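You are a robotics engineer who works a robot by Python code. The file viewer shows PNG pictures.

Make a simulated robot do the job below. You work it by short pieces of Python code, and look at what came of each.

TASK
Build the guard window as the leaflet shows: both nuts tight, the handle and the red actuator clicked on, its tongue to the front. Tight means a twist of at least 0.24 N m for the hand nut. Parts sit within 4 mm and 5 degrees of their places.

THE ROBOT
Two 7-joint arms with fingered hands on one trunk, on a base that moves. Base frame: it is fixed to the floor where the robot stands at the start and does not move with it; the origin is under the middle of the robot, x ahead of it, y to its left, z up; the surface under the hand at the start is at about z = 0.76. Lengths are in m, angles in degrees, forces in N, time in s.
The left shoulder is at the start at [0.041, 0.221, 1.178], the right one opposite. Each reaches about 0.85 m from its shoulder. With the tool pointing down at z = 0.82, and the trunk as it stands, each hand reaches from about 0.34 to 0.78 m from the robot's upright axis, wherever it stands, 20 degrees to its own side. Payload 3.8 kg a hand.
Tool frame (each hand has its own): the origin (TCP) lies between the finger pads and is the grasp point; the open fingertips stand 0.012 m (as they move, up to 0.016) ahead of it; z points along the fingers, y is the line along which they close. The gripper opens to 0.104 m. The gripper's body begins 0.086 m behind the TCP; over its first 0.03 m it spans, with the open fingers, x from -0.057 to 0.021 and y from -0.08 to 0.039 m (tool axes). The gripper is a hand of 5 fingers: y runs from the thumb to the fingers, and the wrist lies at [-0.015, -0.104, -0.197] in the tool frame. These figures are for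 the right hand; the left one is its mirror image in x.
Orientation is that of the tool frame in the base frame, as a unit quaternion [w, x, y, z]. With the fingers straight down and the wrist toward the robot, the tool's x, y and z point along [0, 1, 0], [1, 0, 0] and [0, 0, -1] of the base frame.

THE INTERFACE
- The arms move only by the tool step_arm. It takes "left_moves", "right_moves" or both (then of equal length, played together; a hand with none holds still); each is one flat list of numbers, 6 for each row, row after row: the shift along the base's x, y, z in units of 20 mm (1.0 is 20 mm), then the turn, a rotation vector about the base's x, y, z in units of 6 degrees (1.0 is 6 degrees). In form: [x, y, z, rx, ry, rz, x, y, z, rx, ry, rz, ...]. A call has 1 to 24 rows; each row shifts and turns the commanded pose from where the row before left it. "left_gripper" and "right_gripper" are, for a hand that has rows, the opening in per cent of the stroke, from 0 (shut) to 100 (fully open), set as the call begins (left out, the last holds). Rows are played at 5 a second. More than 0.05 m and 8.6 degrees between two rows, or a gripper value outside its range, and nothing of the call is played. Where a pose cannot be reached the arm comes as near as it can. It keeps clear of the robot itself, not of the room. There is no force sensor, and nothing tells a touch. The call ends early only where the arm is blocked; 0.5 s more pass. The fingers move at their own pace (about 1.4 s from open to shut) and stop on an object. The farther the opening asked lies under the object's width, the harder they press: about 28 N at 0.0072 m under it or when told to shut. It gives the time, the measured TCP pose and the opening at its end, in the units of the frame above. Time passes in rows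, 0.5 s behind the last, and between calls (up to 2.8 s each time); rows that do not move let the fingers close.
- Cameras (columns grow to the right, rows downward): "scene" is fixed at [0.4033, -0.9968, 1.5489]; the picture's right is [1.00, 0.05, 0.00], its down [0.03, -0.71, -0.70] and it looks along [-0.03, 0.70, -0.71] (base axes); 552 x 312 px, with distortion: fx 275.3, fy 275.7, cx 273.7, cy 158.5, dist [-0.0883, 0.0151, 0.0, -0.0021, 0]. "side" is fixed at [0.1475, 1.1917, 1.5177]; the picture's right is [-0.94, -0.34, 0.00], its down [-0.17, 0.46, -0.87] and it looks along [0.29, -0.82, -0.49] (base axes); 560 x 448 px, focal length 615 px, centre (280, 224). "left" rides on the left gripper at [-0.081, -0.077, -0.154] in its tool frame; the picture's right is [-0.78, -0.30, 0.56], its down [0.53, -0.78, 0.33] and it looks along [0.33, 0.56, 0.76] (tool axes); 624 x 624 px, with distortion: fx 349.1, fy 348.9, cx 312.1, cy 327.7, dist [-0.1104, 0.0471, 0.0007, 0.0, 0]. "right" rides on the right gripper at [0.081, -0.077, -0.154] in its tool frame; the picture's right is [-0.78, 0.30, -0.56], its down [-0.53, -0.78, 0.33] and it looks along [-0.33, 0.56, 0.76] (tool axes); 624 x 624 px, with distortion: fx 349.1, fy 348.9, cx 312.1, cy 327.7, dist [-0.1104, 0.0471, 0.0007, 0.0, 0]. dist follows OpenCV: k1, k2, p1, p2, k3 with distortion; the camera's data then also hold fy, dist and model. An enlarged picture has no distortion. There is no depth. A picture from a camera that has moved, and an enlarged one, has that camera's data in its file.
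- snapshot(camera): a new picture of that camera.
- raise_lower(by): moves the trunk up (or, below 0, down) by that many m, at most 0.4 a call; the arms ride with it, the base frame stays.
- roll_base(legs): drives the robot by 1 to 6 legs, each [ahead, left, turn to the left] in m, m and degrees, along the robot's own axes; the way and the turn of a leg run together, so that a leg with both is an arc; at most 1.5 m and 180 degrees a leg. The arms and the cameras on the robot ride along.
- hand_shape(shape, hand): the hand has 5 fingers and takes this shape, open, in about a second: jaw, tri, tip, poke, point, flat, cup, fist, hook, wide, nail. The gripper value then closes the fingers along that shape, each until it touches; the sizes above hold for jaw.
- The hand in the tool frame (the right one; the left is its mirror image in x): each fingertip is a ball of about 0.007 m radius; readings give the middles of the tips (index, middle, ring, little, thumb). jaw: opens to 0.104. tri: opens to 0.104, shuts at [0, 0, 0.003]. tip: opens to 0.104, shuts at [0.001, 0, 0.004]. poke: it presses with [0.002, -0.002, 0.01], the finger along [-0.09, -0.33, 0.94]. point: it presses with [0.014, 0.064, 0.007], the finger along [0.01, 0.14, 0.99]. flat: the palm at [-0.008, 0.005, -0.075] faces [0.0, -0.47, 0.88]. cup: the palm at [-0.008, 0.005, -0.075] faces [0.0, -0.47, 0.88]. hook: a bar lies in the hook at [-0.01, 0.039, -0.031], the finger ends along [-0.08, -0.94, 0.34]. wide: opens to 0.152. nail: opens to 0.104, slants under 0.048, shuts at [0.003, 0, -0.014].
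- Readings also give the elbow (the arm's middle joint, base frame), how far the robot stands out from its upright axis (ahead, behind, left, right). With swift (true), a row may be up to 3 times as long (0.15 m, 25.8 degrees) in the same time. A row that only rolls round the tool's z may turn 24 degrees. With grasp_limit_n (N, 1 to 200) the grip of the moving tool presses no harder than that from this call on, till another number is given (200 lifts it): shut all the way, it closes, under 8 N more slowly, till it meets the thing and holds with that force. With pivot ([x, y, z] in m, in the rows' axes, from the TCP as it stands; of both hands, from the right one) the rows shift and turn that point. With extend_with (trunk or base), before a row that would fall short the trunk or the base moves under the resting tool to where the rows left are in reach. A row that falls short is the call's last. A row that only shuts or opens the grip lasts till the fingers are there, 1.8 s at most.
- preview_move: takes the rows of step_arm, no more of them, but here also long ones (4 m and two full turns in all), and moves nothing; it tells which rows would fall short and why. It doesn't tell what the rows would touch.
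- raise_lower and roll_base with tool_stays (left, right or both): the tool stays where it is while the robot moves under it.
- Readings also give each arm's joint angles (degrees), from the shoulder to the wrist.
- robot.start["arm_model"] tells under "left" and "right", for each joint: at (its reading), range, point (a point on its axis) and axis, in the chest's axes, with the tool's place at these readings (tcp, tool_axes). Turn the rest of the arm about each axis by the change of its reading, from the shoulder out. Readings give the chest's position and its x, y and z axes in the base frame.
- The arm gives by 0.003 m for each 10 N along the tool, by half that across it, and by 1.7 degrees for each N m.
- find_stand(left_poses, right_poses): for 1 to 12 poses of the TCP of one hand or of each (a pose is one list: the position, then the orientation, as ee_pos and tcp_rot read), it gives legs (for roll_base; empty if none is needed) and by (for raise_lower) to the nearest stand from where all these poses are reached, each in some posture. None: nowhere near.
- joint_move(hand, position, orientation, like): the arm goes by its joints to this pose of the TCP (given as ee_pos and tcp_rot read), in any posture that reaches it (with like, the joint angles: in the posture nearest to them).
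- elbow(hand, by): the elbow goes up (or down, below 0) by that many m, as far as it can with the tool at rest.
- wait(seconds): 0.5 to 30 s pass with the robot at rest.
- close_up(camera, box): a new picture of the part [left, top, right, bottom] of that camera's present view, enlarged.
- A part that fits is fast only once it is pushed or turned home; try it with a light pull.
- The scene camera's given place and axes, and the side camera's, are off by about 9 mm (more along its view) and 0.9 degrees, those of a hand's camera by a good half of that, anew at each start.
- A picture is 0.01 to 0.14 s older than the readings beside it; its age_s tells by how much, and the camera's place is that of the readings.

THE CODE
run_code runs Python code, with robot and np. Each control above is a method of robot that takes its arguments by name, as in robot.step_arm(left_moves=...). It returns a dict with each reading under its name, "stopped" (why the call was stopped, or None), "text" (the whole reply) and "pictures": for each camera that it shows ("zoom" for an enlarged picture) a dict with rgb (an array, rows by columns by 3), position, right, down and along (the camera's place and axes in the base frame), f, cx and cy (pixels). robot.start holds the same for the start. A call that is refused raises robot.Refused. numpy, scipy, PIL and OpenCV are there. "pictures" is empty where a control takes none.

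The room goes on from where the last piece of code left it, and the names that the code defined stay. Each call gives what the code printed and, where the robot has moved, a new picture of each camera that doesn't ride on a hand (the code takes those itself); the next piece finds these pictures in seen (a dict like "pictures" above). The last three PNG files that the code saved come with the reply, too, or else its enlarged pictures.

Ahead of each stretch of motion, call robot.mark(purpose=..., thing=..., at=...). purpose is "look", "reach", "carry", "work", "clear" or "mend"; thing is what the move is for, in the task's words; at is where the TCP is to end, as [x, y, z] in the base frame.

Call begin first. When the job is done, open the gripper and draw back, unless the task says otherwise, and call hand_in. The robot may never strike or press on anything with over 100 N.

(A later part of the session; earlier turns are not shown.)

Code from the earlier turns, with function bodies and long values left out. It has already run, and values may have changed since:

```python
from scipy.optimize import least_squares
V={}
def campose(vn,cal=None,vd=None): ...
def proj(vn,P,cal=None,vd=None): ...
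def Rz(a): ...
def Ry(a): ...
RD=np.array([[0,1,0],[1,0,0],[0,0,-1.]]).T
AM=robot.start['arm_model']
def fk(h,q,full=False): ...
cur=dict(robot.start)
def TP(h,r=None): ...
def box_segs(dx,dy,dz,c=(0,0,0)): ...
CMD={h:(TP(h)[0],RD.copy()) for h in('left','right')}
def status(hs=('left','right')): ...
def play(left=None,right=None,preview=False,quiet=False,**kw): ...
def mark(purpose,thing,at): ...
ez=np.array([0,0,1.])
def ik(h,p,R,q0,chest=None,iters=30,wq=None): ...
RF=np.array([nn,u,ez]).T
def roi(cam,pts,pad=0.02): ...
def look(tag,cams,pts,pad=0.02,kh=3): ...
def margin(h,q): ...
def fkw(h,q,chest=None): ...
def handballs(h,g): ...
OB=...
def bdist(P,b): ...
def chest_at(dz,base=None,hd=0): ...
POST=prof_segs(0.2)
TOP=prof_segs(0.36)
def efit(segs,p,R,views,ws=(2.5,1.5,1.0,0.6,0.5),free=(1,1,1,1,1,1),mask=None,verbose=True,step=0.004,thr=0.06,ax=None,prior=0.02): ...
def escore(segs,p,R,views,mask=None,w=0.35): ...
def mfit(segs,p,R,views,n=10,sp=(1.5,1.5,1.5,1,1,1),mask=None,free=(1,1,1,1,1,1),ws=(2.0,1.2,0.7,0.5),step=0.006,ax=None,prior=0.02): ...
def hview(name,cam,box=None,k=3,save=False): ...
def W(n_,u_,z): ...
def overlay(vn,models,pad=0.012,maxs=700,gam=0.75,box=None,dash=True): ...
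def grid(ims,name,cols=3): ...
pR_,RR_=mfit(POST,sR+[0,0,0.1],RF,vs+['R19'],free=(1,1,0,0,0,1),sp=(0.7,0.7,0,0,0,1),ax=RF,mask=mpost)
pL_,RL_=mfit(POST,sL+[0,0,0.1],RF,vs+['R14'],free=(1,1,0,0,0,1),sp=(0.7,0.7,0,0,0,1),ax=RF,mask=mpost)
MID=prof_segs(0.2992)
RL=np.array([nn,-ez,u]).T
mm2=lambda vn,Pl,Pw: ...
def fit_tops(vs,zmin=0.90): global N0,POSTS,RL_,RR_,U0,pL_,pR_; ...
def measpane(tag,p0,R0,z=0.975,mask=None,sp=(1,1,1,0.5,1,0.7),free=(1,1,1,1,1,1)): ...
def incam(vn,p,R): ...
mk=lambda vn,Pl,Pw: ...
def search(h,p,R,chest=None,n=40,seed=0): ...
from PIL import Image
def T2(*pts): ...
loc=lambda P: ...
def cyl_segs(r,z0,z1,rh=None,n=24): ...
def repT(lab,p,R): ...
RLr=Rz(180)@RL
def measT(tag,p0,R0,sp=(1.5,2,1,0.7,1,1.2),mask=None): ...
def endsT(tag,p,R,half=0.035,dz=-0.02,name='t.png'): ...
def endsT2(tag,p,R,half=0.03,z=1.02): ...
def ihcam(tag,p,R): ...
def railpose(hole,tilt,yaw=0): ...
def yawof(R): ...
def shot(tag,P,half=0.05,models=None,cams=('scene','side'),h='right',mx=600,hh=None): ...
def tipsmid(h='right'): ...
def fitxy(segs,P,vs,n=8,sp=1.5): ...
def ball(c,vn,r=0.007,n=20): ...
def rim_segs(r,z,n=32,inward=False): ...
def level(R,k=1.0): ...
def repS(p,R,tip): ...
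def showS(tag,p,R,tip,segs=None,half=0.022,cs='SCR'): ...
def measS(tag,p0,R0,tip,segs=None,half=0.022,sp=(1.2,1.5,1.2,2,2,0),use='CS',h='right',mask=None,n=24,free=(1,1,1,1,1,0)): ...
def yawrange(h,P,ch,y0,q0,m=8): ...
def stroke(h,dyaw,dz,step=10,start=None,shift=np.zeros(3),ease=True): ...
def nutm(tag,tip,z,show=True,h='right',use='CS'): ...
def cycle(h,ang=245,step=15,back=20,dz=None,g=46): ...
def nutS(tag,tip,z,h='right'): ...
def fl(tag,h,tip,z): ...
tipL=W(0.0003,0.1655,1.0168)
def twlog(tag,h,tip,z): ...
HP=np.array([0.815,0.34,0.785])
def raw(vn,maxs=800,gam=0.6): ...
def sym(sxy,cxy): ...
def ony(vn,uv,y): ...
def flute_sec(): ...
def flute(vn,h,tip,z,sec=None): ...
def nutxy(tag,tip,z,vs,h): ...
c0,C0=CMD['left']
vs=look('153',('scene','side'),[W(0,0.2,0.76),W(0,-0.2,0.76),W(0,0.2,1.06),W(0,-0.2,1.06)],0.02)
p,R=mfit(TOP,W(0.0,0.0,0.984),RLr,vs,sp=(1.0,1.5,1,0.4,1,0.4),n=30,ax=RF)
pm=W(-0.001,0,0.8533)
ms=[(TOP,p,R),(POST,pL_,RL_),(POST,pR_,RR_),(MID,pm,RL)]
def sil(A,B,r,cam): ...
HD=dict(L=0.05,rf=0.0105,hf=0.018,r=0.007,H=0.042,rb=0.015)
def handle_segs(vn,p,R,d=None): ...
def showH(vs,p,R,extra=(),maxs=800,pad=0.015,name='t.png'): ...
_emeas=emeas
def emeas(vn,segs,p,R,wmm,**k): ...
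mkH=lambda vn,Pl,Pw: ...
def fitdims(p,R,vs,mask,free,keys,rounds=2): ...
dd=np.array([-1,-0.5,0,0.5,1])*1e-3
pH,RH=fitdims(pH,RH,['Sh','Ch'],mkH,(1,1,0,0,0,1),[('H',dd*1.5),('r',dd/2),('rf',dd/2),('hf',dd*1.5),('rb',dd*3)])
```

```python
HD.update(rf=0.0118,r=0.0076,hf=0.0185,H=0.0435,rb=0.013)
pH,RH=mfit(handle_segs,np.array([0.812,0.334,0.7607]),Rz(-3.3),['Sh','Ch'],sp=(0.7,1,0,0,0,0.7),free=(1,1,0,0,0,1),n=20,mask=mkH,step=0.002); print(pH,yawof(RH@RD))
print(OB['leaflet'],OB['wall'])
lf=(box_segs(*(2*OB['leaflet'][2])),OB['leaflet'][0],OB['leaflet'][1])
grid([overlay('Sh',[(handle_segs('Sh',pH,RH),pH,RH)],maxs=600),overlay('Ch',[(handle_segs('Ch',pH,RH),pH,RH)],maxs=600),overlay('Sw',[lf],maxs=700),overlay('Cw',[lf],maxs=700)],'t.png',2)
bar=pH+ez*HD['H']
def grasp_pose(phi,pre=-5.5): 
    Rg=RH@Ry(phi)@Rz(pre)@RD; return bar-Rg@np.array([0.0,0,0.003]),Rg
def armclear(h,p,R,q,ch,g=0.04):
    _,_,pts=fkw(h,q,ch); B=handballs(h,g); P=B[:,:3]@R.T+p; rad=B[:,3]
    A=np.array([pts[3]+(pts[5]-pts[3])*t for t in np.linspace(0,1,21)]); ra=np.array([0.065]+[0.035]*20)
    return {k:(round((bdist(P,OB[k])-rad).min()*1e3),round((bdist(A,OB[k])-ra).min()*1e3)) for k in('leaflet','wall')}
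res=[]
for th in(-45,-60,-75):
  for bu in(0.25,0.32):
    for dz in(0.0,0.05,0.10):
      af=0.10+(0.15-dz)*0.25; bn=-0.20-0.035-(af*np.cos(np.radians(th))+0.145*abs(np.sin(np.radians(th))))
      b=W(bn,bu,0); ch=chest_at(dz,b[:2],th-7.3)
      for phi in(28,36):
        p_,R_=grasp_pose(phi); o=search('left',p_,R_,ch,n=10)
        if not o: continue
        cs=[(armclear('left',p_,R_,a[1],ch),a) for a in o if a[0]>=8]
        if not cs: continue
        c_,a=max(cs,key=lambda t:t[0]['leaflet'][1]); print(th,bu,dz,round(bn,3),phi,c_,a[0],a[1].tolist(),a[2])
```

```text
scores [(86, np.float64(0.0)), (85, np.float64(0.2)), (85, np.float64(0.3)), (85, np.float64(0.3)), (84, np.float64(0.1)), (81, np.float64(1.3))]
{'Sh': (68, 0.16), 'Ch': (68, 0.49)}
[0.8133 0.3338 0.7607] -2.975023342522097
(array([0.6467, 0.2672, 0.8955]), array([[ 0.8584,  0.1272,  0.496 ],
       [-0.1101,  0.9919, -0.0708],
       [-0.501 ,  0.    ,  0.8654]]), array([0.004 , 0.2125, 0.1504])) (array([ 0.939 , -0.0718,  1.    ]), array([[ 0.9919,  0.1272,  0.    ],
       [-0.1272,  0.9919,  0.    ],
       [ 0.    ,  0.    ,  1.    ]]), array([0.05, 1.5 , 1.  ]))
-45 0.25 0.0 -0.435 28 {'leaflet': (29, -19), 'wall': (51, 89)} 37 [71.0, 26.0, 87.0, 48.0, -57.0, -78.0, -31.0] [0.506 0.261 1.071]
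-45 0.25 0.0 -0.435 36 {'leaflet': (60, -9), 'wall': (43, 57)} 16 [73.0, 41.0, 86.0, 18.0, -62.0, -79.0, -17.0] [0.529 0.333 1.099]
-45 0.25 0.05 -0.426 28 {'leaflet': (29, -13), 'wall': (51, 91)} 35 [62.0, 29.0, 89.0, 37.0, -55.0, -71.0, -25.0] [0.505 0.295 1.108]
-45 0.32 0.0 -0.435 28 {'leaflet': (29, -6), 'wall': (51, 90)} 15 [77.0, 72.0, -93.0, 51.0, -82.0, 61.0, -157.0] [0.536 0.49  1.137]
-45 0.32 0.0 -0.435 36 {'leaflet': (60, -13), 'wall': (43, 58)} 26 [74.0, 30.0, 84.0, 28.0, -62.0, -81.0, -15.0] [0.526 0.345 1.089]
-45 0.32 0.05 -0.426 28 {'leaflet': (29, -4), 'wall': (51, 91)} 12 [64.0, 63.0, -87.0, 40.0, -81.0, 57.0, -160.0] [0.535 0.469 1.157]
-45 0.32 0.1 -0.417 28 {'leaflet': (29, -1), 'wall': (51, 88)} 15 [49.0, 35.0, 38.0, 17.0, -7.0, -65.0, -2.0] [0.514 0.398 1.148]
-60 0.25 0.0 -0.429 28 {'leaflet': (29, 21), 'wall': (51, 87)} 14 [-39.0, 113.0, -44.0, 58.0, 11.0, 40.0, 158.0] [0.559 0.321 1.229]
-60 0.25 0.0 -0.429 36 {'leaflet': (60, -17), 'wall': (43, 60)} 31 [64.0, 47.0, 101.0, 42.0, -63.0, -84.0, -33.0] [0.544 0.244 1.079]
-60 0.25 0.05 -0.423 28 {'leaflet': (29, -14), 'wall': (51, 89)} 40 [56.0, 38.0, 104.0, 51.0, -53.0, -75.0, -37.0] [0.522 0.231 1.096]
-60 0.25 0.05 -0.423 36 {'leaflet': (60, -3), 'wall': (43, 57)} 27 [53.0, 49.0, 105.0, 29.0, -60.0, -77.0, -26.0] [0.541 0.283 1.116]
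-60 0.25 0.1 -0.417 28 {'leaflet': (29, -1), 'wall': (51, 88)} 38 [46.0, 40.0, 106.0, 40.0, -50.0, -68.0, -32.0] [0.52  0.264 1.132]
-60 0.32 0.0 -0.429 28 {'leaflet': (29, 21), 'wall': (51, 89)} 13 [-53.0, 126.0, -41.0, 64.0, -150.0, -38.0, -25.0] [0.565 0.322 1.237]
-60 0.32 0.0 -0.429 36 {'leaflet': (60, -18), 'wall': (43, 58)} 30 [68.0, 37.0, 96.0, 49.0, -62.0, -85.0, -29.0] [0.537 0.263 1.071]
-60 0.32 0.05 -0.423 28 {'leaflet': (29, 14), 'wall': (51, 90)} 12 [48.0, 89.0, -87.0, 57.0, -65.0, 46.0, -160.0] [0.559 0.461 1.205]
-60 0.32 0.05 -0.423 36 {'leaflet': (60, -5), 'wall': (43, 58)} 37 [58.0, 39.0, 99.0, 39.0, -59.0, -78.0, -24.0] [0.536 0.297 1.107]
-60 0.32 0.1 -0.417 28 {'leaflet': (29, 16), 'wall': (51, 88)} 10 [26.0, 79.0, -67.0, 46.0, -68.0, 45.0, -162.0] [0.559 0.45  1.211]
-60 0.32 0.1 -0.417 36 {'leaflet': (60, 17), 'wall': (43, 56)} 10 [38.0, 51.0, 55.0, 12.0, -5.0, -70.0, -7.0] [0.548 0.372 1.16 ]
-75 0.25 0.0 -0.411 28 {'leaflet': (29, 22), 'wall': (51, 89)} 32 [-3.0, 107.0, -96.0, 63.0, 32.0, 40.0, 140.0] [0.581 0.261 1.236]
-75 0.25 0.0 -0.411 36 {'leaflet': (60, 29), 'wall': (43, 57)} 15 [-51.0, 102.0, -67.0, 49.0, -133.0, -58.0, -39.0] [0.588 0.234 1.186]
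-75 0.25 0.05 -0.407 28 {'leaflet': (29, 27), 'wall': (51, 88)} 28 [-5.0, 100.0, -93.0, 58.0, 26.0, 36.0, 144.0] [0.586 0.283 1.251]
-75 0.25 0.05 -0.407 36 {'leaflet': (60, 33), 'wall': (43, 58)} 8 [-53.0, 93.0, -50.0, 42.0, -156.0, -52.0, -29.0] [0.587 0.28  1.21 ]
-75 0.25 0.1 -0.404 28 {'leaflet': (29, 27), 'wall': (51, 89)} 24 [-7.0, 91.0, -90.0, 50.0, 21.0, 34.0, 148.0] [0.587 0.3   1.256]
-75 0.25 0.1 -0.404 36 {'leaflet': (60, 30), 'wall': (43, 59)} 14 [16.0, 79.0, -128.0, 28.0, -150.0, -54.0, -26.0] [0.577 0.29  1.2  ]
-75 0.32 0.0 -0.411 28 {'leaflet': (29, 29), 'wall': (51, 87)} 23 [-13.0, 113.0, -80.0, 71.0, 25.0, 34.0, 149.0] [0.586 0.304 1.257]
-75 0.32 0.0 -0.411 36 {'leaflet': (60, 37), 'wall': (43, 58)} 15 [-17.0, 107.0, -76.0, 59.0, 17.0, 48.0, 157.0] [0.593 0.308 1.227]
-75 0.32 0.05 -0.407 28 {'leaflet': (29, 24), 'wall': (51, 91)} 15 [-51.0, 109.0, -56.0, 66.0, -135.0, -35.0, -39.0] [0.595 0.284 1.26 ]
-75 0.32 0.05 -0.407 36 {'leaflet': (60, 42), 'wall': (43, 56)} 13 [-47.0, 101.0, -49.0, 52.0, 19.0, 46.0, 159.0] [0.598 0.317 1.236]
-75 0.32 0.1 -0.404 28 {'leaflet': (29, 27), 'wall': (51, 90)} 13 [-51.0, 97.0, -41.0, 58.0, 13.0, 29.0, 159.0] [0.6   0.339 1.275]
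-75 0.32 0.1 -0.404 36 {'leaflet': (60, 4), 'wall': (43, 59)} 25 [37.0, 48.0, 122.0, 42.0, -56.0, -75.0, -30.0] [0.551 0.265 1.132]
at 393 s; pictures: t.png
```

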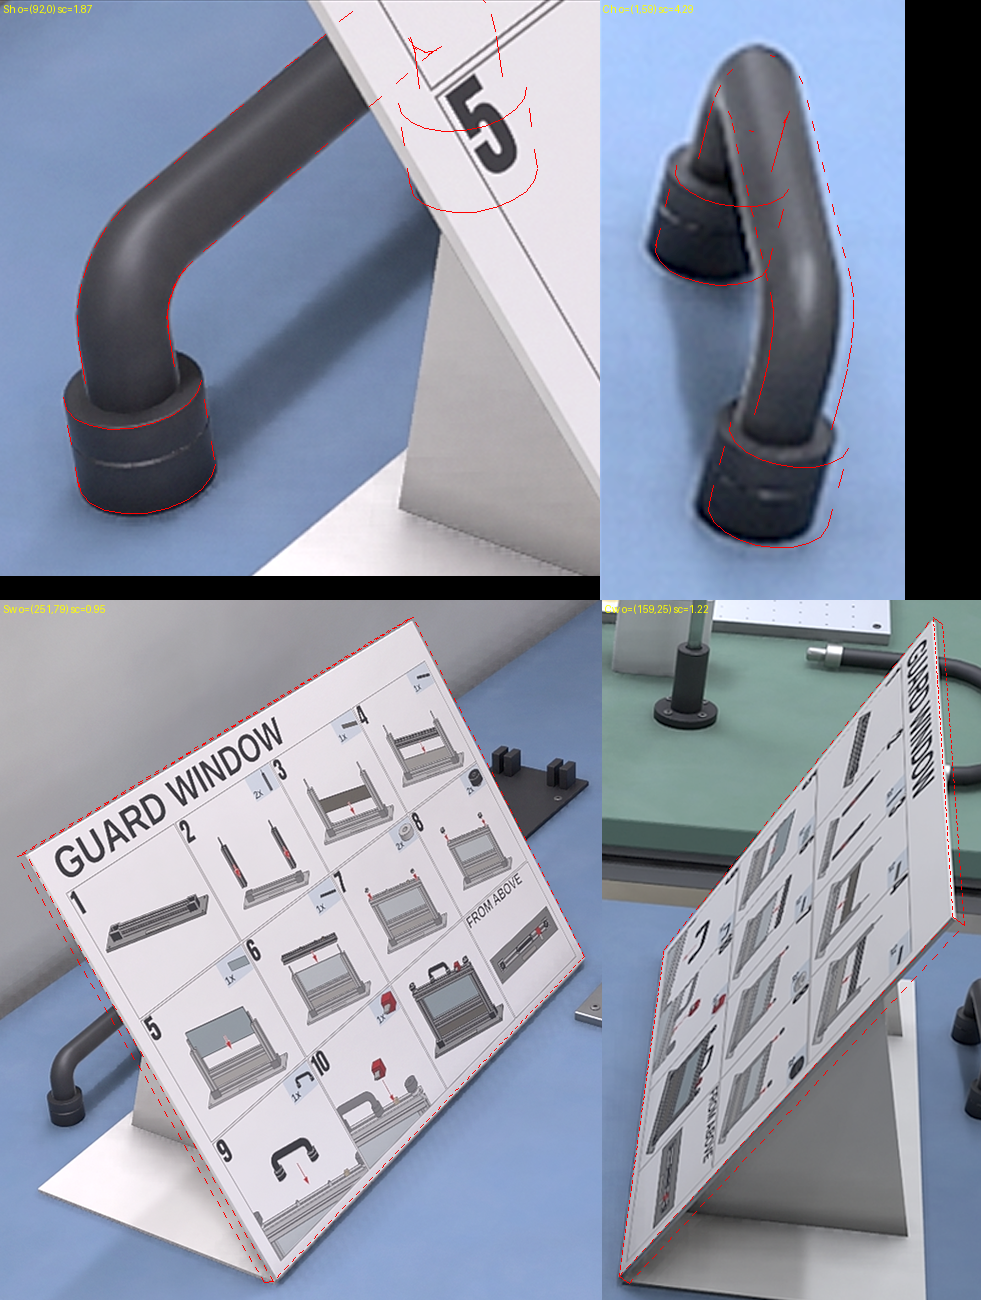

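```python
pH=np.array([0.8122,0.3348,0.7607]); RH=Rz(-3.3); bar=pH+ez*HD['H']
def family(h,p,R,q0,ch,n=40,step=4):
    q,e,_=ik(h,p,R,q0,ch,iters=100); out=[q]
    if e>1e-3: return []
    c,C=ch
    for sg in(-1,1):
        qq=q.copy(); prev=None
        for i in range(n):
            P,RR,pts,axs=fk(h,qq,True); J=np.concatenate([np.cross(axs,P-pts).T,0.2*axs.T]); v=np.linalg.svd(J)[2][-1]
            if prev is None: v=v*np.sign(v[4])*sg
            elif v@prev<0: v=-v
            prev=v; qn,e,_=ik(h,p,R,qq+v*step*2,ch)
            if e>1e-3 or margin(h,qn)<1: break
            qq=qn; out.append(qq) if sg>0 else out.insert(0,qq)
    return out
for th,bu,dz,phi in((-75,0.30,0.08,32),(-75,0.30,0.03,32),(-82,0.30,0.08,32),(-70,0.33,0.05,32)):
    af=0.10+(0.15-dz)*0.25; bn=-0.20-0.035-(af*np.cos(np.radians(th))+0.145*abs(np.sin(np.radians(th))))
    b=W(bn,bu,0); ch=chest_at(dz,b[:2],th-7.3); p_,R_=grasp_pose(phi); print(th,bu,dz,phi,round(bn,3))
    for q in family('left',p_,R_,np.array([40,90,-87,57,115,-46,20.]),ch)[::3]:
        print('   ',q.round(0),armclear('left',p_,R_,q,ch),fkw('left',q,ch)[2][3].round(3))
```

```text
-75 0.3 0.08 32 -0.405
    [  81.  101. -146.   53.  148.  -40.   -1.] {'leaflet': (44, 29), 'wall': (51, 75)} [0.585 0.384 1.244]
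    [  64.   97. -137.   53.  161.  -38.   -7.] {'leaflet': (44, 31), 'wall': (51, 75)} [0.589 0.368 1.25 ]
-75 0.3 0.03 32 -0.409
    [169. 140. -99.  61.  25. -93.  -4.] {'leaflet': (44, -38), 'wall': (51, 75)} [0.504 0.365 1.011]
    [ 156.  138. -107.   61.   41.  -88.    3.] {'leaflet': (44, -33), 'wall': (51, 75)} [0.506 0.402 1.032]
    [ 143.  134. -114.   61.   57.  -81.    9.] {'leaflet': (44, -24), 'wall': (51, 75)} [0.513 0.431 1.063]
    [ 129.  130. -120.   61.   73.  -73.   13.] {'leaflet': (44, -13), 'wall': (51, 75)} [0.524 0.447 1.101]
    [ 115.  124. -124.   61.   89.  -64.   14.] {'leaflet': (44, 0), 'wall': (51, 75)} [0.537 0.45  1.141]
    [ 101.  119. -127.   61.  105.  -56.   13.] {'leaflet': (44, 11), 'wall': (51, 75)} [0.551 0.441 1.178]
    [  86.  114. -126.   61.  121.  -49.    9.] {'leaflet': (44, 19), 'wall': (51, 75)} [0.563 0.423 1.206]
    [  70.  110. -123.   61.  137.  -44.    4.] {'leaflet': (44, 25), 'wall': (51, 75)} [0.572 0.401 1.225]
    [  53.  107. -117.   61.  151.  -41.   -3.] {'leaflet': (44, 28), 'wall': (51, 75)} [0.579 0.38  1.237]
-82 0.3 0.08 32 -0.395
-70 0.33 0.05 32 -0.414
    [ 167.  134. -122.   58.   38.  -86.    7.] {'leaflet': (44, -29), 'wall': (51, 75)} [0.511 0.428 1.046]
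    [ 155.  129. -129.   58.   55.  -79.   13.] {'leaflet': (44, -21), 'wall': (51, 75)} [0.522 0.456 1.075]
    [ 143.  122. -136.   58.   71.  -72.   18.] {'leaflet': (44, -9), 'wall': (51, 75)} [0.535 0.472 1.111]
    [ 130.  115. -140.   58.   87.  -63.   19.] {'leaflet': (44, 3), 'wall': (51, 75)} [0.549 0.474 1.148]
    [ 115.  108. -141.   58.  102.  -56.   19.] {'leaflet': (44, 13), 'wall': (51, 75)} [0.561 0.465 1.181]
    [  98.  103. -136.   58.  116.  -50.   16.] {'leaflet': (44, 19), 'wall': (51, 75)} [0.571 0.451 1.205]
    [  79.  100. -126.   58.  126.  -46.   13.] {'leaflet': (44, 23), 'wall': (51, 75)} [0.576 0.438 1.219]
    [  61.   98. -114.   58.  134.  -44.   10.] {'leaflet': (44, 26), 'wall': (51, 75)} [0.58  0.427 1.228]
    [  43.   97. -100.   58.  140.  -42.    8.] {'leaflet': (44, 27), 'wall': (51, 75)} [0.582 0.419 1.234]
    [ 24.  97. -86.  58. 146. -41.   5.] {'leaflet': (44, 28), 'wall': (51, 75)} [0.584 0.41  1.238]
    [  6.  98. -72.  58. 152. -40.   3.] {'leaflet': (44, 29), 'wall': (51, 75)} [0.586 0.401 1.242]
    [-12.  99. -59.  58. 160. -39.  -1.] {'leaflet': (44, 30), 'wall': (51, 75)} [0.588 0.389 1.246]
at 393 s; pictures: none, as the robot has not moved
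```

```python
import inspect
ims=[]
for c in ('scene','side','left'):
    r=robot.snapshot(camera=c); im=Image.fromarray(r['pictures'][c]['rgb']); 
    im=im.resize((im.width*2,im.height*2),Image.LANCZOS) if c!='left' else im
    im.save(c+'.png')
status()
print({k:v for k,v in cur.items() if k not in('text','pictures')})
print(OB)
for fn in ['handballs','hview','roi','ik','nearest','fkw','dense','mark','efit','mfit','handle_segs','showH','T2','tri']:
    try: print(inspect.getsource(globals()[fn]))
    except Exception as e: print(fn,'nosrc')
```

```text
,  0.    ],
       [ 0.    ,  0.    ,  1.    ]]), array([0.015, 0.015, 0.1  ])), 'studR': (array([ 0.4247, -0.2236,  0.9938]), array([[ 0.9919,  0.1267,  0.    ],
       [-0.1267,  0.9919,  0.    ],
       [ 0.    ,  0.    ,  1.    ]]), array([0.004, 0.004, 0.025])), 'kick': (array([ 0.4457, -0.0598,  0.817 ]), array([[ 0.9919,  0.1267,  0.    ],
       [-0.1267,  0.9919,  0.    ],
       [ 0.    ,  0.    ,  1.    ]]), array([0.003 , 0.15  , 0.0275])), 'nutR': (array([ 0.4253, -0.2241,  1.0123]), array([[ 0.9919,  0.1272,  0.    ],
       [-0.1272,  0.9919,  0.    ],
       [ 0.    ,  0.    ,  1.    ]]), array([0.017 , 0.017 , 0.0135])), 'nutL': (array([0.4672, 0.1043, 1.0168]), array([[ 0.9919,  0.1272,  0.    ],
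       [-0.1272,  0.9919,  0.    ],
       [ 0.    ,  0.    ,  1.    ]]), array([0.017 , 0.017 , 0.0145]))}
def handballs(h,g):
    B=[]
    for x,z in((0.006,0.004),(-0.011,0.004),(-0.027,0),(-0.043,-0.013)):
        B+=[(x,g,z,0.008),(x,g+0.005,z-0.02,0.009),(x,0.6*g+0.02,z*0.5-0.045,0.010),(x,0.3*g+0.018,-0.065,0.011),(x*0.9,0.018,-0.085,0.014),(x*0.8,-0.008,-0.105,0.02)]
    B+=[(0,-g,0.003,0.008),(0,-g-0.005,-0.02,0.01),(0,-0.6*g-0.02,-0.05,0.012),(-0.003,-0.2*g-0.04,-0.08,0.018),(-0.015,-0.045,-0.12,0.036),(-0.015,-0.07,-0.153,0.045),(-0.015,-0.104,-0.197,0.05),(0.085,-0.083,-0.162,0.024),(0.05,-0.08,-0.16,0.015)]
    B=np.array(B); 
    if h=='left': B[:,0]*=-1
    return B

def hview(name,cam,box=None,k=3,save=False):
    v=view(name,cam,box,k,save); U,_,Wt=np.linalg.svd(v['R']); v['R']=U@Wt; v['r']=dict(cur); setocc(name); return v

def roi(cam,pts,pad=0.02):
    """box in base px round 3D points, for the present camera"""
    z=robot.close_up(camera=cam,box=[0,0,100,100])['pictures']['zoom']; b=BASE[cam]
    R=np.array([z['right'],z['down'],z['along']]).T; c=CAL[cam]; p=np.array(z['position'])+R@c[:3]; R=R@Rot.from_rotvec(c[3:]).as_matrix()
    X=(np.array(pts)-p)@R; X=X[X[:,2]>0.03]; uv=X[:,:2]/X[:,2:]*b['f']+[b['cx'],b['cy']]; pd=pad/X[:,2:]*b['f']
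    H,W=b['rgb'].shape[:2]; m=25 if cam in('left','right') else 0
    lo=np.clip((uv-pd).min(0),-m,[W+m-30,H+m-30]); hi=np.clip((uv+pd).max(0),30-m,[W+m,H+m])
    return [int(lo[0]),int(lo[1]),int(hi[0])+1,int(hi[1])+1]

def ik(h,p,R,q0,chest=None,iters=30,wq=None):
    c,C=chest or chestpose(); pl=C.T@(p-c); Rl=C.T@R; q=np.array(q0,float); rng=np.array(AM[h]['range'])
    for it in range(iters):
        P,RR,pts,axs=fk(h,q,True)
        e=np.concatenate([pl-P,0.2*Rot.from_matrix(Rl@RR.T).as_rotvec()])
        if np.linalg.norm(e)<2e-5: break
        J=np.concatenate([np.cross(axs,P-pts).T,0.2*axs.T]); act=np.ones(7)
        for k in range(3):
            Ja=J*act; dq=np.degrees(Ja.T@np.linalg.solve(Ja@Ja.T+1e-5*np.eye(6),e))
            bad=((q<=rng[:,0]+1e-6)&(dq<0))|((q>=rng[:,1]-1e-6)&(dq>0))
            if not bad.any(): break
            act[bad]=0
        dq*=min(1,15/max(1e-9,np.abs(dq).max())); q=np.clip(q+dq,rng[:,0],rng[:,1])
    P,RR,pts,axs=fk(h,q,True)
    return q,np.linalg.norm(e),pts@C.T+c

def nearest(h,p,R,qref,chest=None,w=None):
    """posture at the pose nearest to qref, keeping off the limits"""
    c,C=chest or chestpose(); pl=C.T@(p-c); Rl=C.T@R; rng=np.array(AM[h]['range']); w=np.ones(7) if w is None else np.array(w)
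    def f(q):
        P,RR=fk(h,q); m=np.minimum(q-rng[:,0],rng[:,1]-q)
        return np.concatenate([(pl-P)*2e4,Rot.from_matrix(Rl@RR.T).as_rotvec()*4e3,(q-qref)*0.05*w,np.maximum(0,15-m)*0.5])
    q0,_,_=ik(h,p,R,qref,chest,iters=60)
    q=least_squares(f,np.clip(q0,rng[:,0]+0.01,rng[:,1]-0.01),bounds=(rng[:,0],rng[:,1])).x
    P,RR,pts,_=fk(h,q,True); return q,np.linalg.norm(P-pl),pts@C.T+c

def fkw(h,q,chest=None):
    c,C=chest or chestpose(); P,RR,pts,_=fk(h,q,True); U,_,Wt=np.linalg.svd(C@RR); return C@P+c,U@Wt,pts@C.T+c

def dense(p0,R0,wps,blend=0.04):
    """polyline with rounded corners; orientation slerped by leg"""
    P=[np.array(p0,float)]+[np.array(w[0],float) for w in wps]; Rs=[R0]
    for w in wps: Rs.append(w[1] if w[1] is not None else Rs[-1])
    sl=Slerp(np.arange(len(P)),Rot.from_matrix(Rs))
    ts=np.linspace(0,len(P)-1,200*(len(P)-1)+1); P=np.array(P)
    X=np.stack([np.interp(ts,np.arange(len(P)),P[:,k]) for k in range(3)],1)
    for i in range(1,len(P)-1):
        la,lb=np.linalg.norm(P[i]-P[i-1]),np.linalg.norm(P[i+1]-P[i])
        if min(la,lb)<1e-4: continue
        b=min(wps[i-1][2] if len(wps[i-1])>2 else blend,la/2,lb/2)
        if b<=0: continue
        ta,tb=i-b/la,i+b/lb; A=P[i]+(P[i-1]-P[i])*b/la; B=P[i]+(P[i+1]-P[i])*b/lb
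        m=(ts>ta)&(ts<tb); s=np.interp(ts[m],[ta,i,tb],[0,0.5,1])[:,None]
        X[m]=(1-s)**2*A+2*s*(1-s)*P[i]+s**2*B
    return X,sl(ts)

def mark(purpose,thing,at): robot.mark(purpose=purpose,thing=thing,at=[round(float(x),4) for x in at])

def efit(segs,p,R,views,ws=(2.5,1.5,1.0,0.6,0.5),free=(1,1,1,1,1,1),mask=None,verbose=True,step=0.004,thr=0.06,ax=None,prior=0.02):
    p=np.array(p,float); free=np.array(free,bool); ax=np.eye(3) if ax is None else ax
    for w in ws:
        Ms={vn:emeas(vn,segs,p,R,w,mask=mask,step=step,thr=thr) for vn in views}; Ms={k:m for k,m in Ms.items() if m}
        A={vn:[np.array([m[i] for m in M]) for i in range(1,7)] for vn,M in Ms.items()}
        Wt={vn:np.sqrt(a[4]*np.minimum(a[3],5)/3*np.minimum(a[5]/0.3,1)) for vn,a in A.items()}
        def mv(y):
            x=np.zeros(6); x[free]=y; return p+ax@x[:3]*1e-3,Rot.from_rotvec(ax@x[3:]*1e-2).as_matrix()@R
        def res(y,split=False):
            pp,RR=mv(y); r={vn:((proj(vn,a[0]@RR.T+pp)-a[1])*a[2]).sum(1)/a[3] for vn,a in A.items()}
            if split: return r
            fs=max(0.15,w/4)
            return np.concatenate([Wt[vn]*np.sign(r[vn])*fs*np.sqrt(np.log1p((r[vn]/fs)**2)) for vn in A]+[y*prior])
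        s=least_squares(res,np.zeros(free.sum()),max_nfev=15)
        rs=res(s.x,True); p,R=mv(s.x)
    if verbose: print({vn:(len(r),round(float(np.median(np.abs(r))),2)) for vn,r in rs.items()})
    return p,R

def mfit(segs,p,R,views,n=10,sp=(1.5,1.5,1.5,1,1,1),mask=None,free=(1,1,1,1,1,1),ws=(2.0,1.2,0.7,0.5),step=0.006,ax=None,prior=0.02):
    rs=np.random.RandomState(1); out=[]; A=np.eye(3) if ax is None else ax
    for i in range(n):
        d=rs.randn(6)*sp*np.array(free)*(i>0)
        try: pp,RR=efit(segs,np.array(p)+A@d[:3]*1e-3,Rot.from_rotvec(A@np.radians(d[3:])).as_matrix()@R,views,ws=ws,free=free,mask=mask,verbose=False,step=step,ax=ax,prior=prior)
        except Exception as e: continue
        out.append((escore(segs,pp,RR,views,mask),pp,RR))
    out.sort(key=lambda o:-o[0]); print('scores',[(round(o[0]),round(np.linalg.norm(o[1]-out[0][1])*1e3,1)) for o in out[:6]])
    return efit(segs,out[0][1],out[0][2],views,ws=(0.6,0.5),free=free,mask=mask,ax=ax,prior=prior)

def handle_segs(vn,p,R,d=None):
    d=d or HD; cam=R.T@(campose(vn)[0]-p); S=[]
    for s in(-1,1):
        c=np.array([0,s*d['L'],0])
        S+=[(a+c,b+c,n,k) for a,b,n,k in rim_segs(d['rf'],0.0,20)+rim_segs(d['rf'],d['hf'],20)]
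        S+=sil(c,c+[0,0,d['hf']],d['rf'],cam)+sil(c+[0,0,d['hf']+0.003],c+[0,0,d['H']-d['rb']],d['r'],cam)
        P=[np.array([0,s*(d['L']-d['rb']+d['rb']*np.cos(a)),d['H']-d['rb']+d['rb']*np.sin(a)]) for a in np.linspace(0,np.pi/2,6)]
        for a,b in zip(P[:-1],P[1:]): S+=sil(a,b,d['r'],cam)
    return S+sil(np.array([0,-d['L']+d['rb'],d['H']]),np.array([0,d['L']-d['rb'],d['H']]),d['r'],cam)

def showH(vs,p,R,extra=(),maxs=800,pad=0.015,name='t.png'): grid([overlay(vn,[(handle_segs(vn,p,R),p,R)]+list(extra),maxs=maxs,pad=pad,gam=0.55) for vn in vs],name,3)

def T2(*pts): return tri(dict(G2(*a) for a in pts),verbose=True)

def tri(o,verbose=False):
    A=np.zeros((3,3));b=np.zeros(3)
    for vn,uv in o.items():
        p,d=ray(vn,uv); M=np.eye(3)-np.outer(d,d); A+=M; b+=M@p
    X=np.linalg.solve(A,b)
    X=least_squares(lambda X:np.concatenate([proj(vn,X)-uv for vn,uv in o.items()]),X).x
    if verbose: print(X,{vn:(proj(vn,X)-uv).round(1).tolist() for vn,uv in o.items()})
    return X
at 393 s; pictures: scene.png, side.png, left.png
```

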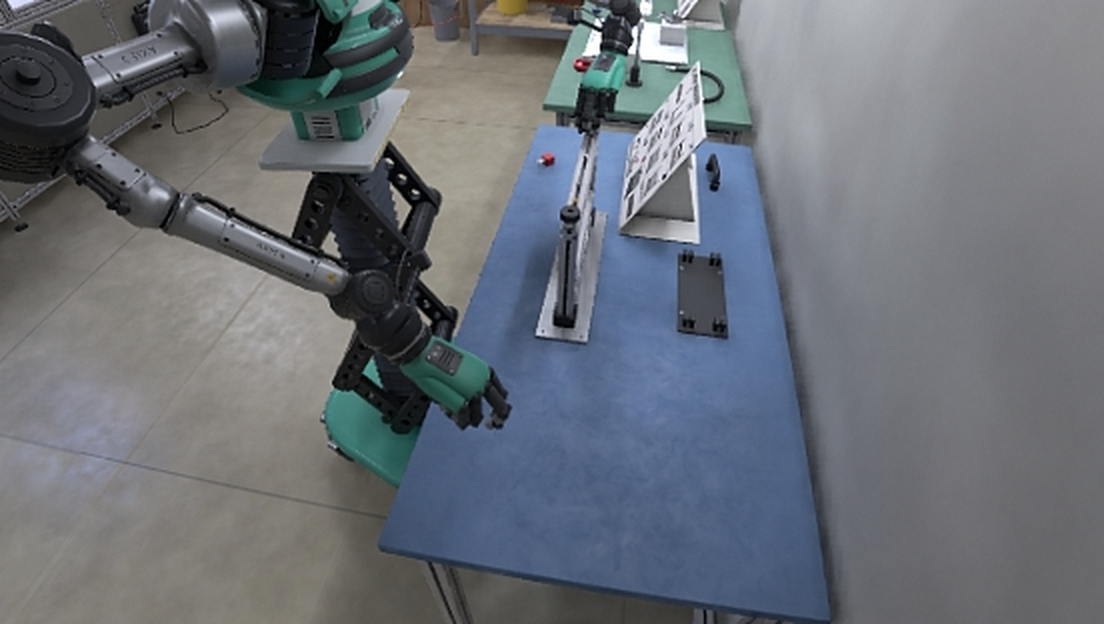

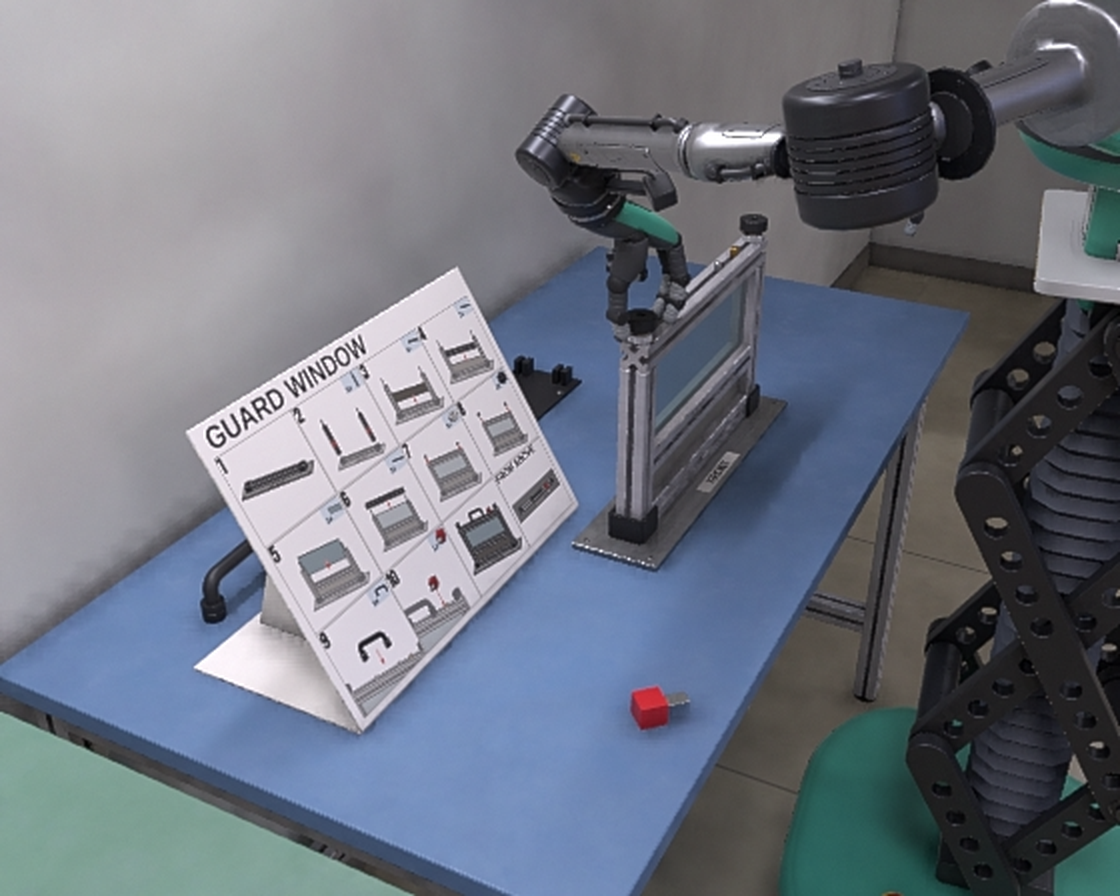

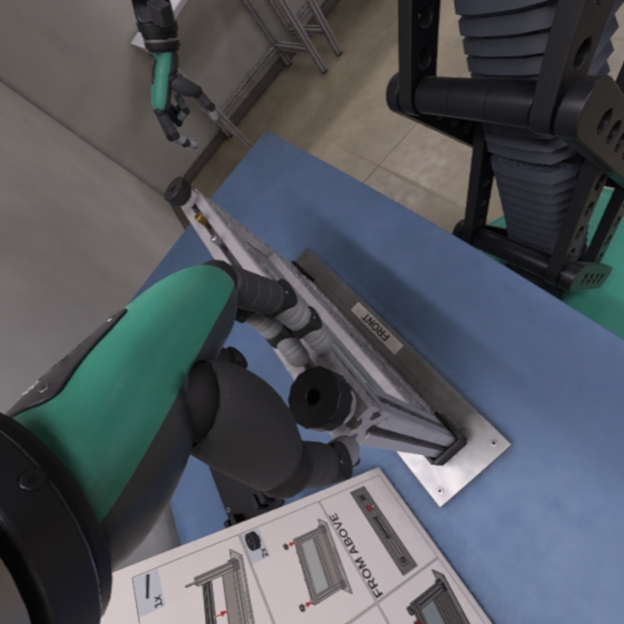

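```python
a=robot.close_up(camera='side',box=[150,230,300,370])['pictures']['zoom']['rgb']; Image.fromarray(a).save('a.png'); print(a.shape)
b=robot.close_up(camera='side',box=[300,330,360,378])['pictures']['zoom']['rgb']; Image.fromarray(b).save('b.png'); print(b.shape)
c=robot.close_up(camera='left',box=[300,470,500,624])['pictures']['zoom']['rgb']; Image.fromarray(c).save('c.png'); print(c.shape)
print(AM['left']['range']); print(HD)
for k,v in OB.items(): print(k,v[0].round(3),v[2].round(3))
print({k:v for k,v in cur.items() if k not in('text','pictures')})
```

```text
(448, 560, 3)
(448, 560, 3)
(624, 624, 3)
[[-66.0, 170.0], [-23.0, 147.0], [-147.0, 147.0], [2.0, 144.0], [-164.0, 164.0], [-115.0, 115.0], [-172.0, 172.0]]
{'L': 0.05, 'rf': 0.0118, 'hf': 0.0185, 'r': 0.0076, 'H': 0.0435, 'rb': 0.013}
table [ 0.567 -0.045  0.745] [0.32  0.65  0.015]
wall [ 0.939 -0.072  1.   ] [0.05 1.5  1.  ]
leaflet [0.647 0.267 0.896] [0.004 0.212 0.15 ]
base [ 0.446 -0.06   0.78 ] [0.02  0.185 0.019]
postL [0.467 0.104 0.869] [0.015 0.015 0.1  ]
studL [0.467 0.104 0.994] [0.004 0.004 0.025]
pane [ 0.446 -0.06   0.918] [0.002 0.157 0.058]
mid [ 0.446 -0.06   0.853] [0.015 0.15  0.015]
top [ 0.446 -0.06   0.989] [0.015 0.18  0.02 ]
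act [0.372 0.39  0.775] [0.015 0.015 0.015]
postR [ 0.425 -0.224  0.869] [0.015 0.015 0.1  ]
studR [ 0.425 -0.224  0.994] [0.004 0.004 0.025]
kick [ 0.446 -0.06   0.817] [0.003 0.15  0.028]
nutR [ 0.425 -0.224  1.012] [0.017 0.017 0.014]
nutL [0.467 0.104 1.017] [0.017 0.017 0.014]
{'stopped': None, 'time': 393.5, 'left_ee_pos': [0.465, 0.1028, 1.0192], 'left_tcp_rot': [0.003, 0.979, -0.204, -0.001], 'left_gripper_width': 0.048, 'left_shape': 'tri', 'left_fingertips': [[-0.0083, 0.0308, 0.0044], [0.0082, 0.0308, 0.0041], [0.0252, -0.007, -0.0555], [0.0368, -0.008, -0.0616], [0.0002, -0.0319, 0.0031]], 'left_joint angles': [76.3, 54.4, -89.4, 90.2, 119.5, -73.6, -86.3], 'left_elbow': [0.2453, 0.3608, 1.2826], 'right_ee_pos': [0.2996, -0.5527, 0.927], 'right_tcp_rot': [0.001, 0.789, 0.615, -0.001], 'right_gripper_width': 0.0522, 'right_shape': 'tri', 'right_fingertips': [[0.0097, 0.0327, 0.0039], [-0.0092, 0.0335, 0.0038], [-0.0253, -0.007, -0.0555], [-0.0359, -0.0082, -0.0618], [-0.0005, -0.0343, 0.0031]], 'right_joint angles': [65.8, 114.2, -114.1, 124.0, 14.1, -22.1, 77.6], 'right_elbow': [-0.0359, -0.5784, 1.3618], 'trunk travel left (down, up)': [-0.402, 0.055], 'robot x, y, heading': [0.0462, -0.0793, 0.0], 'stands out': [0.532, 0.362, 0.508, 0.561], 'chest position': [0.0176, -0.0803, 1.3308], 'chest axes': [[1.0, 0.0001, -0.0096], [-0.0001, 1.0, 0.0], [0.0096, 0.0, 1.0]], 'arm_model': {'left': {'at': [56.72, -2.35, -41.5, 103.64, 7.9, -115.12, 44.42], 'range': [[-66.0, 170.0], [-23.0, 147.0], [-147.0, 147.0], [2.0, 144.0], [-164.0, 164.0], [-115.0, 115.0], [-172.0, 172.0]], 'point': [[0.0398, 0.1522, 0.0002], [0.0398, 0.2212, 0.0002], [0.113, 0.2176, -0.0478], [0.2952, 0.1897, -0.1409], [0.3408, 0.1174, -0.0732], [0.381, -0.024, 0.0945], [0.4187, -0.024, 0.0545]],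 'axis': [[0.0, -1.0, 0.0001], [0.5487, 0.0001, 0.836], [-0.8353, 0.0411, 0.5482], [-0.3893, -0.7483, -0.5371], [-0.1802, 0.6337, -0.7523], [-0.5098, -0.7143, -0.4795], [-0.6852, 0.0, 0.7284]], 'slides': [False, False, False, False, False, False, False], 'tcp': [0.5063, -0.039, -0.0902], 'tool_axes': [[-0.0001, 1.0, -0.0001], [0.9941, 0.0001, 0.1089], [0.1089, -0.0001, -0.9941]]}, 'right': {'at': [59.01, 136.69, -49.65, 129.65, 117.52, -45.67, 0.85], 'range': [[-66.0, 170.0], [-23.0, 147.0], [-147.0, 147.0], [2.0, 144.0], [-164.0, 164.0], [-115.0, 115.0], [-172.0, 172.0]], 'point': [[0.0398, -0.1519, 0.0003], [0.0398, -0.221, 0.0003], [-0.0149, -0.281, 0.0331], [-0.1193, -0.4377, 0.1181], [-0.0138, -0.4626, 0.1301], [0.2092, -0.4602, 0.1259], [0.2469, -0.4602, 0.0858]], 'axis': [[0.0, -1.0, 0.0001], [-0.5147, -0.0001, -0.8573], [-0.6238, -0.6859, 0.3746], [0.0115, 0.4712, 0.8819], [0.9998, 0.0107, -0.0187], [0.0109, -0.9999, 0.0102], [0.6852, 0.0, -0.7283]], 'slides': [False, False, False, False, False, False, False], 'tcp': [0.3345, -0.4452, -0.0588], 'tool_axes': [[-0.0001, 1.0, 0.0], [0.994, 0.0001, 0.1089], [0.1089, 0.0, -0.994]]}}, "left joints allow a turn about the tool's z of": [110.0, -220.0], "right joints allow a turn about the tool's z of": [120.0, -320.0]}
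at 393 s; pictures: a.png, b.png, c.png
```

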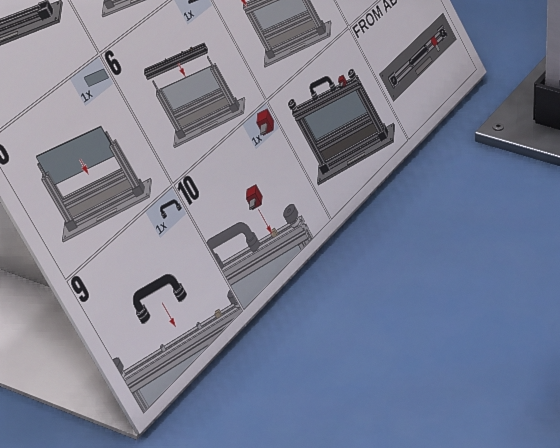

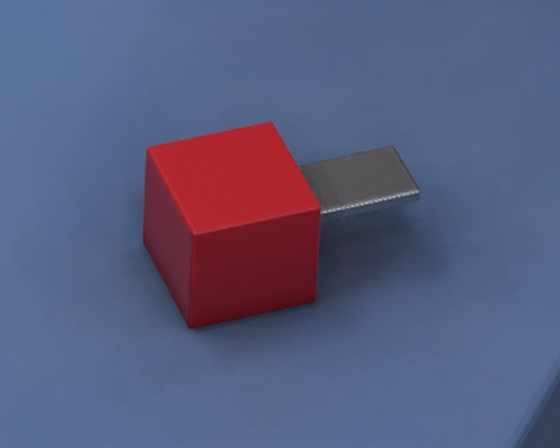

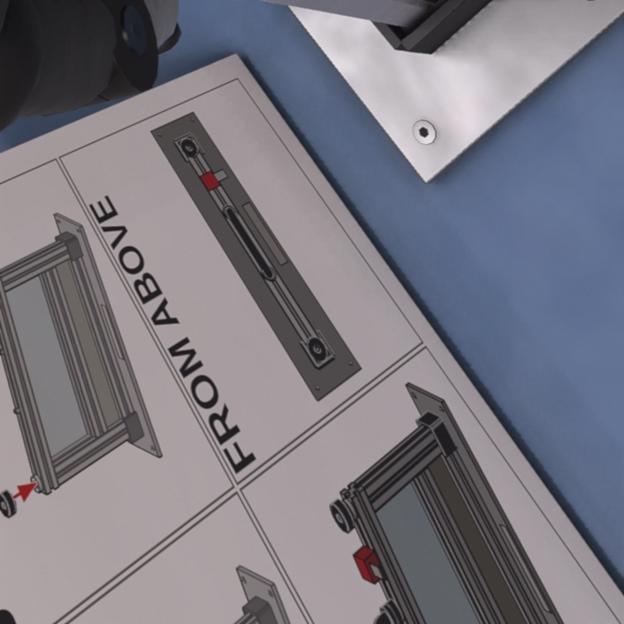

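```python
v=hview('Sa0','side',[300,330,360,378],k=6); print(v['rgb'].shape, v['f'],v['cx'],v['cy'])
Image.fromarray(v['rgb']).save('a.png')
```

```text
(288, 360, 3) 3692.3999999999996 -120.0 -636.0
at 393 s; pictures: a.png
```

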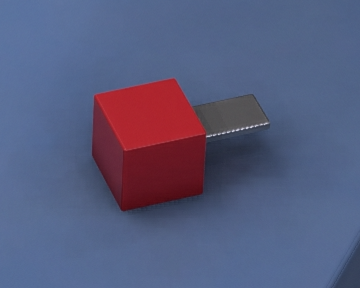

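```python
ZT=0.7607
def actpts(x):
    c=np.array([x[0],x[1],ZT]); R=Rz(x[2]); a,b,h,L,w,zt=x[3:9]
    # local x = away from tongue (tongue along -x), y left
    P={'TL':(a/2,-b/2,h),'TR':(-a/2,-b/2,h),'BR':(-a/2,b/2,h),'BL':(a/2,b/2,h),'l0':(a/2,-b/2,0),'fl0':(a/2,b/2,0),'fr0':(-a/2,b/2,0),'tf':(-a/2-L,-w/2,zt),'tn':(-a/2-L,w/2,zt)}
    return {k:c+R@np.array(v) for k,v in P.items()}
obs={'TL':(93.5,95.5),'TR':(175.5,78.5),'BR':(206,134.5),'BL':(124,151.5),'l0':(92,155),'fl0':(122,211),'fr0':(203.5,193.5),'tf':(253,94),'tn':(270,122)}
f=lambda x:np.concatenate([proj('Sa0',actpts(x)[k])-np.array(o) for k,o in obs.items()])
s=least_squares(f,[0.372,0.39,20,0.028,0.028,0.025,0.02,0.014,0.015],x_scale=[1e-3,1e-3,1]+[1e-3]*6); print(s.x.round(4),s.fun.round(1))
xa=s.x
```

```text
[ 0.3668  0.376  37.3424  0.0257  0.0256  0.0229  0.0229  0.0131  0.0165] [ 0.5  0.1 -0.4  0.3  0.7 -0.4  0.2  0.  -0.3 -0.3 -0.5  0.2 -0.3  0.1  0.1 -0.1 -0.1  0.1]
at 393 s; pictures: none, as the robot has not moved
```

```python
pA=np.array([xa[0],xa[1],ZT]); RA=Rz(xa[2]); OB['act']=(pA+[0,0,0.012],RA,np.array([0.013,0.013,0.012]))
OB['nutR']=(OB['nutR'][0],OB['nutR'][1],OB['nutR'][2]); OB['nutL']=(np.r_[OB['nutL'][0][:2],1.0123],OB['nutL'][1],OB['nutR'][2])
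for phi in(24,30,36):
  pg,Rg=grasp_pose(phi,0)
  for th,n_,u_ in((-73,-0.41,0.315),(-60,-0.42,0.25),(-80,-0.40,0.33)):
    for dz in(0.04,0.09,0.15):
        b=W(n_,u_,0)[:2]; ch=chest_at(dz,b,th-7.3)
        S=search('left',pg,Rg,ch,n=8)
        if not S: print(phi,th,dz,'none'); continue
        S=[s for s in S if s[1][5]<0] or S
        fam=family('left',pg,Rg,S[0][1],ch)
        cl=[armclear('left',pg,Rg,q,ch) for q in fam]
        if not cl: continue
        fa=[c['leaflet'][1] for c in cl]; j=int(np.argmax(fa)); _,_,pts=fkw('left',fam[j],ch)
        print(phi,th,dz,'hand',cl[0]['leaflet'][0],cl[0]['wall'][0],'fore min/max',min(fa),max(fa),'q',fam[j].round(0),'d %.3f'%np.linalg.norm(pts[5]-pts[1]))
```

```text
24 -73 0.04 hand 12 58 fore min/max -38 16 q [ 156.   70.  113.   73. -162.  -23.  -20.] d 0.533
24 -73 0.09 hand 12 58 fore min/max -32 17 q [ 124.   75.  139.   65. -158.  -22.  -21.] d 0.556
24 -73 0.15 hand 12 58 fore min/max -19 15 q [-26.  84. -45.  51. 142. -25.  14.] d 0.584
24 -60 0.04 hand 12 58 fore min/max -37 13 q [ 125.   64.  142.   63. -158.  -29.  -22.] d 0.559
24 -60 0.09 hand 12 58 fore min/max -27 9 q [  84.   52.  145.   52. -113.  -39.  -37.] d 0.583
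24 -60 0.15 hand 12 58 fore min/max -11 9 q [  43.   72. -116.   34.  153.  -33.    1.] d 0.611
24 -80 0.04 hand 12 58 fore min/max -38 17 q [ 167.   71.   95.   76. -146.  -23.  -34.] d 0.524
24 -80 0.09 hand 12 58 fore min/max -33 18 q [ 167.   80.   98.   69. -161.  -19.  -22.] d 0.545
24 -80 0.15 hand 12 58 fore min/max -21 11 q [-64.  61.  22.  57.  97. -35.  30.] d 0.574
30 -73 0.04 hand 35 54 fore min/max -37 30 q [ 141.   71.  122.   65. -158.  -34.  -20.] d 0.555
30 -73 0.09 hand 35 54 fore min/max -25 25 q [  81.   60.  144.   55. -112.  -45.  -34.] d 0.577
30 -73 0.15 hand 35 54 fore min/max -6 27 q [  4.  79. -77.  39. 154. -36.   4.] d 0.605
30 -60 0.04 hand 35 54 fore min/max -32 23 q [ 107.   60.  145.   53. -145.  -42.  -24.] d 0.581
30 -60 0.09 hand 35 54 fore min/max -15 19 q [  67.   78. -135.   39.  150.  -43.    3.] d 0.605
30 -60 0.15 none
30 -80 0.04 hand 35 54 fore min/max -39 33 q [ 167.   74.   95.   69. -157.  -32.  -22.] d 0.546
30 -80 0.09 hand 35 54 fore min/max -28 33 q [ 144.   82.  116.   60. -161.  -30.  -18.] d 0.566
30 -80 0.15 hand 35 54 fore min/max -10 31 q [-46.  80. -31.  46. 159. -32.   2.] d 0.594
36 -73 0.04 hand 59 45 fore min/max -37 38 q [ 125.   74.  134.   55. -159.  -45.  -17.] d 0.578
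36 -73 0.09 hand 59 45 fore min/max -17 35 q [ 21.  87. -94.  43. 157. -46.   3.] d 0.599
36 -73 0.15 none
36 -60 0.04 hand 59 45 fore min/max -25 22 q [  87.   57.  143.   39. -128.  -58.  -23.] d 0.604
36 -60 0.09 none
36 -60 0.15 none
36 -80 0.04 hand 59 45 fore min/max -39 42 q [ 161.   78.  100.   59. -161.  -42.  -18.] d 0.568
36 -80 0.09 hand 59 45 fore min/max -23 27 q [ 59.  62. 145.  50. -96. -59. -33.] d 0.588
36 -80 0.15 hand 59 45 fore min/max 7 35 q [-17.  75. -59.  29. 162. -46.  -2.] d 0.615
at 393 s; pictures: none, as the robot has not moved
```

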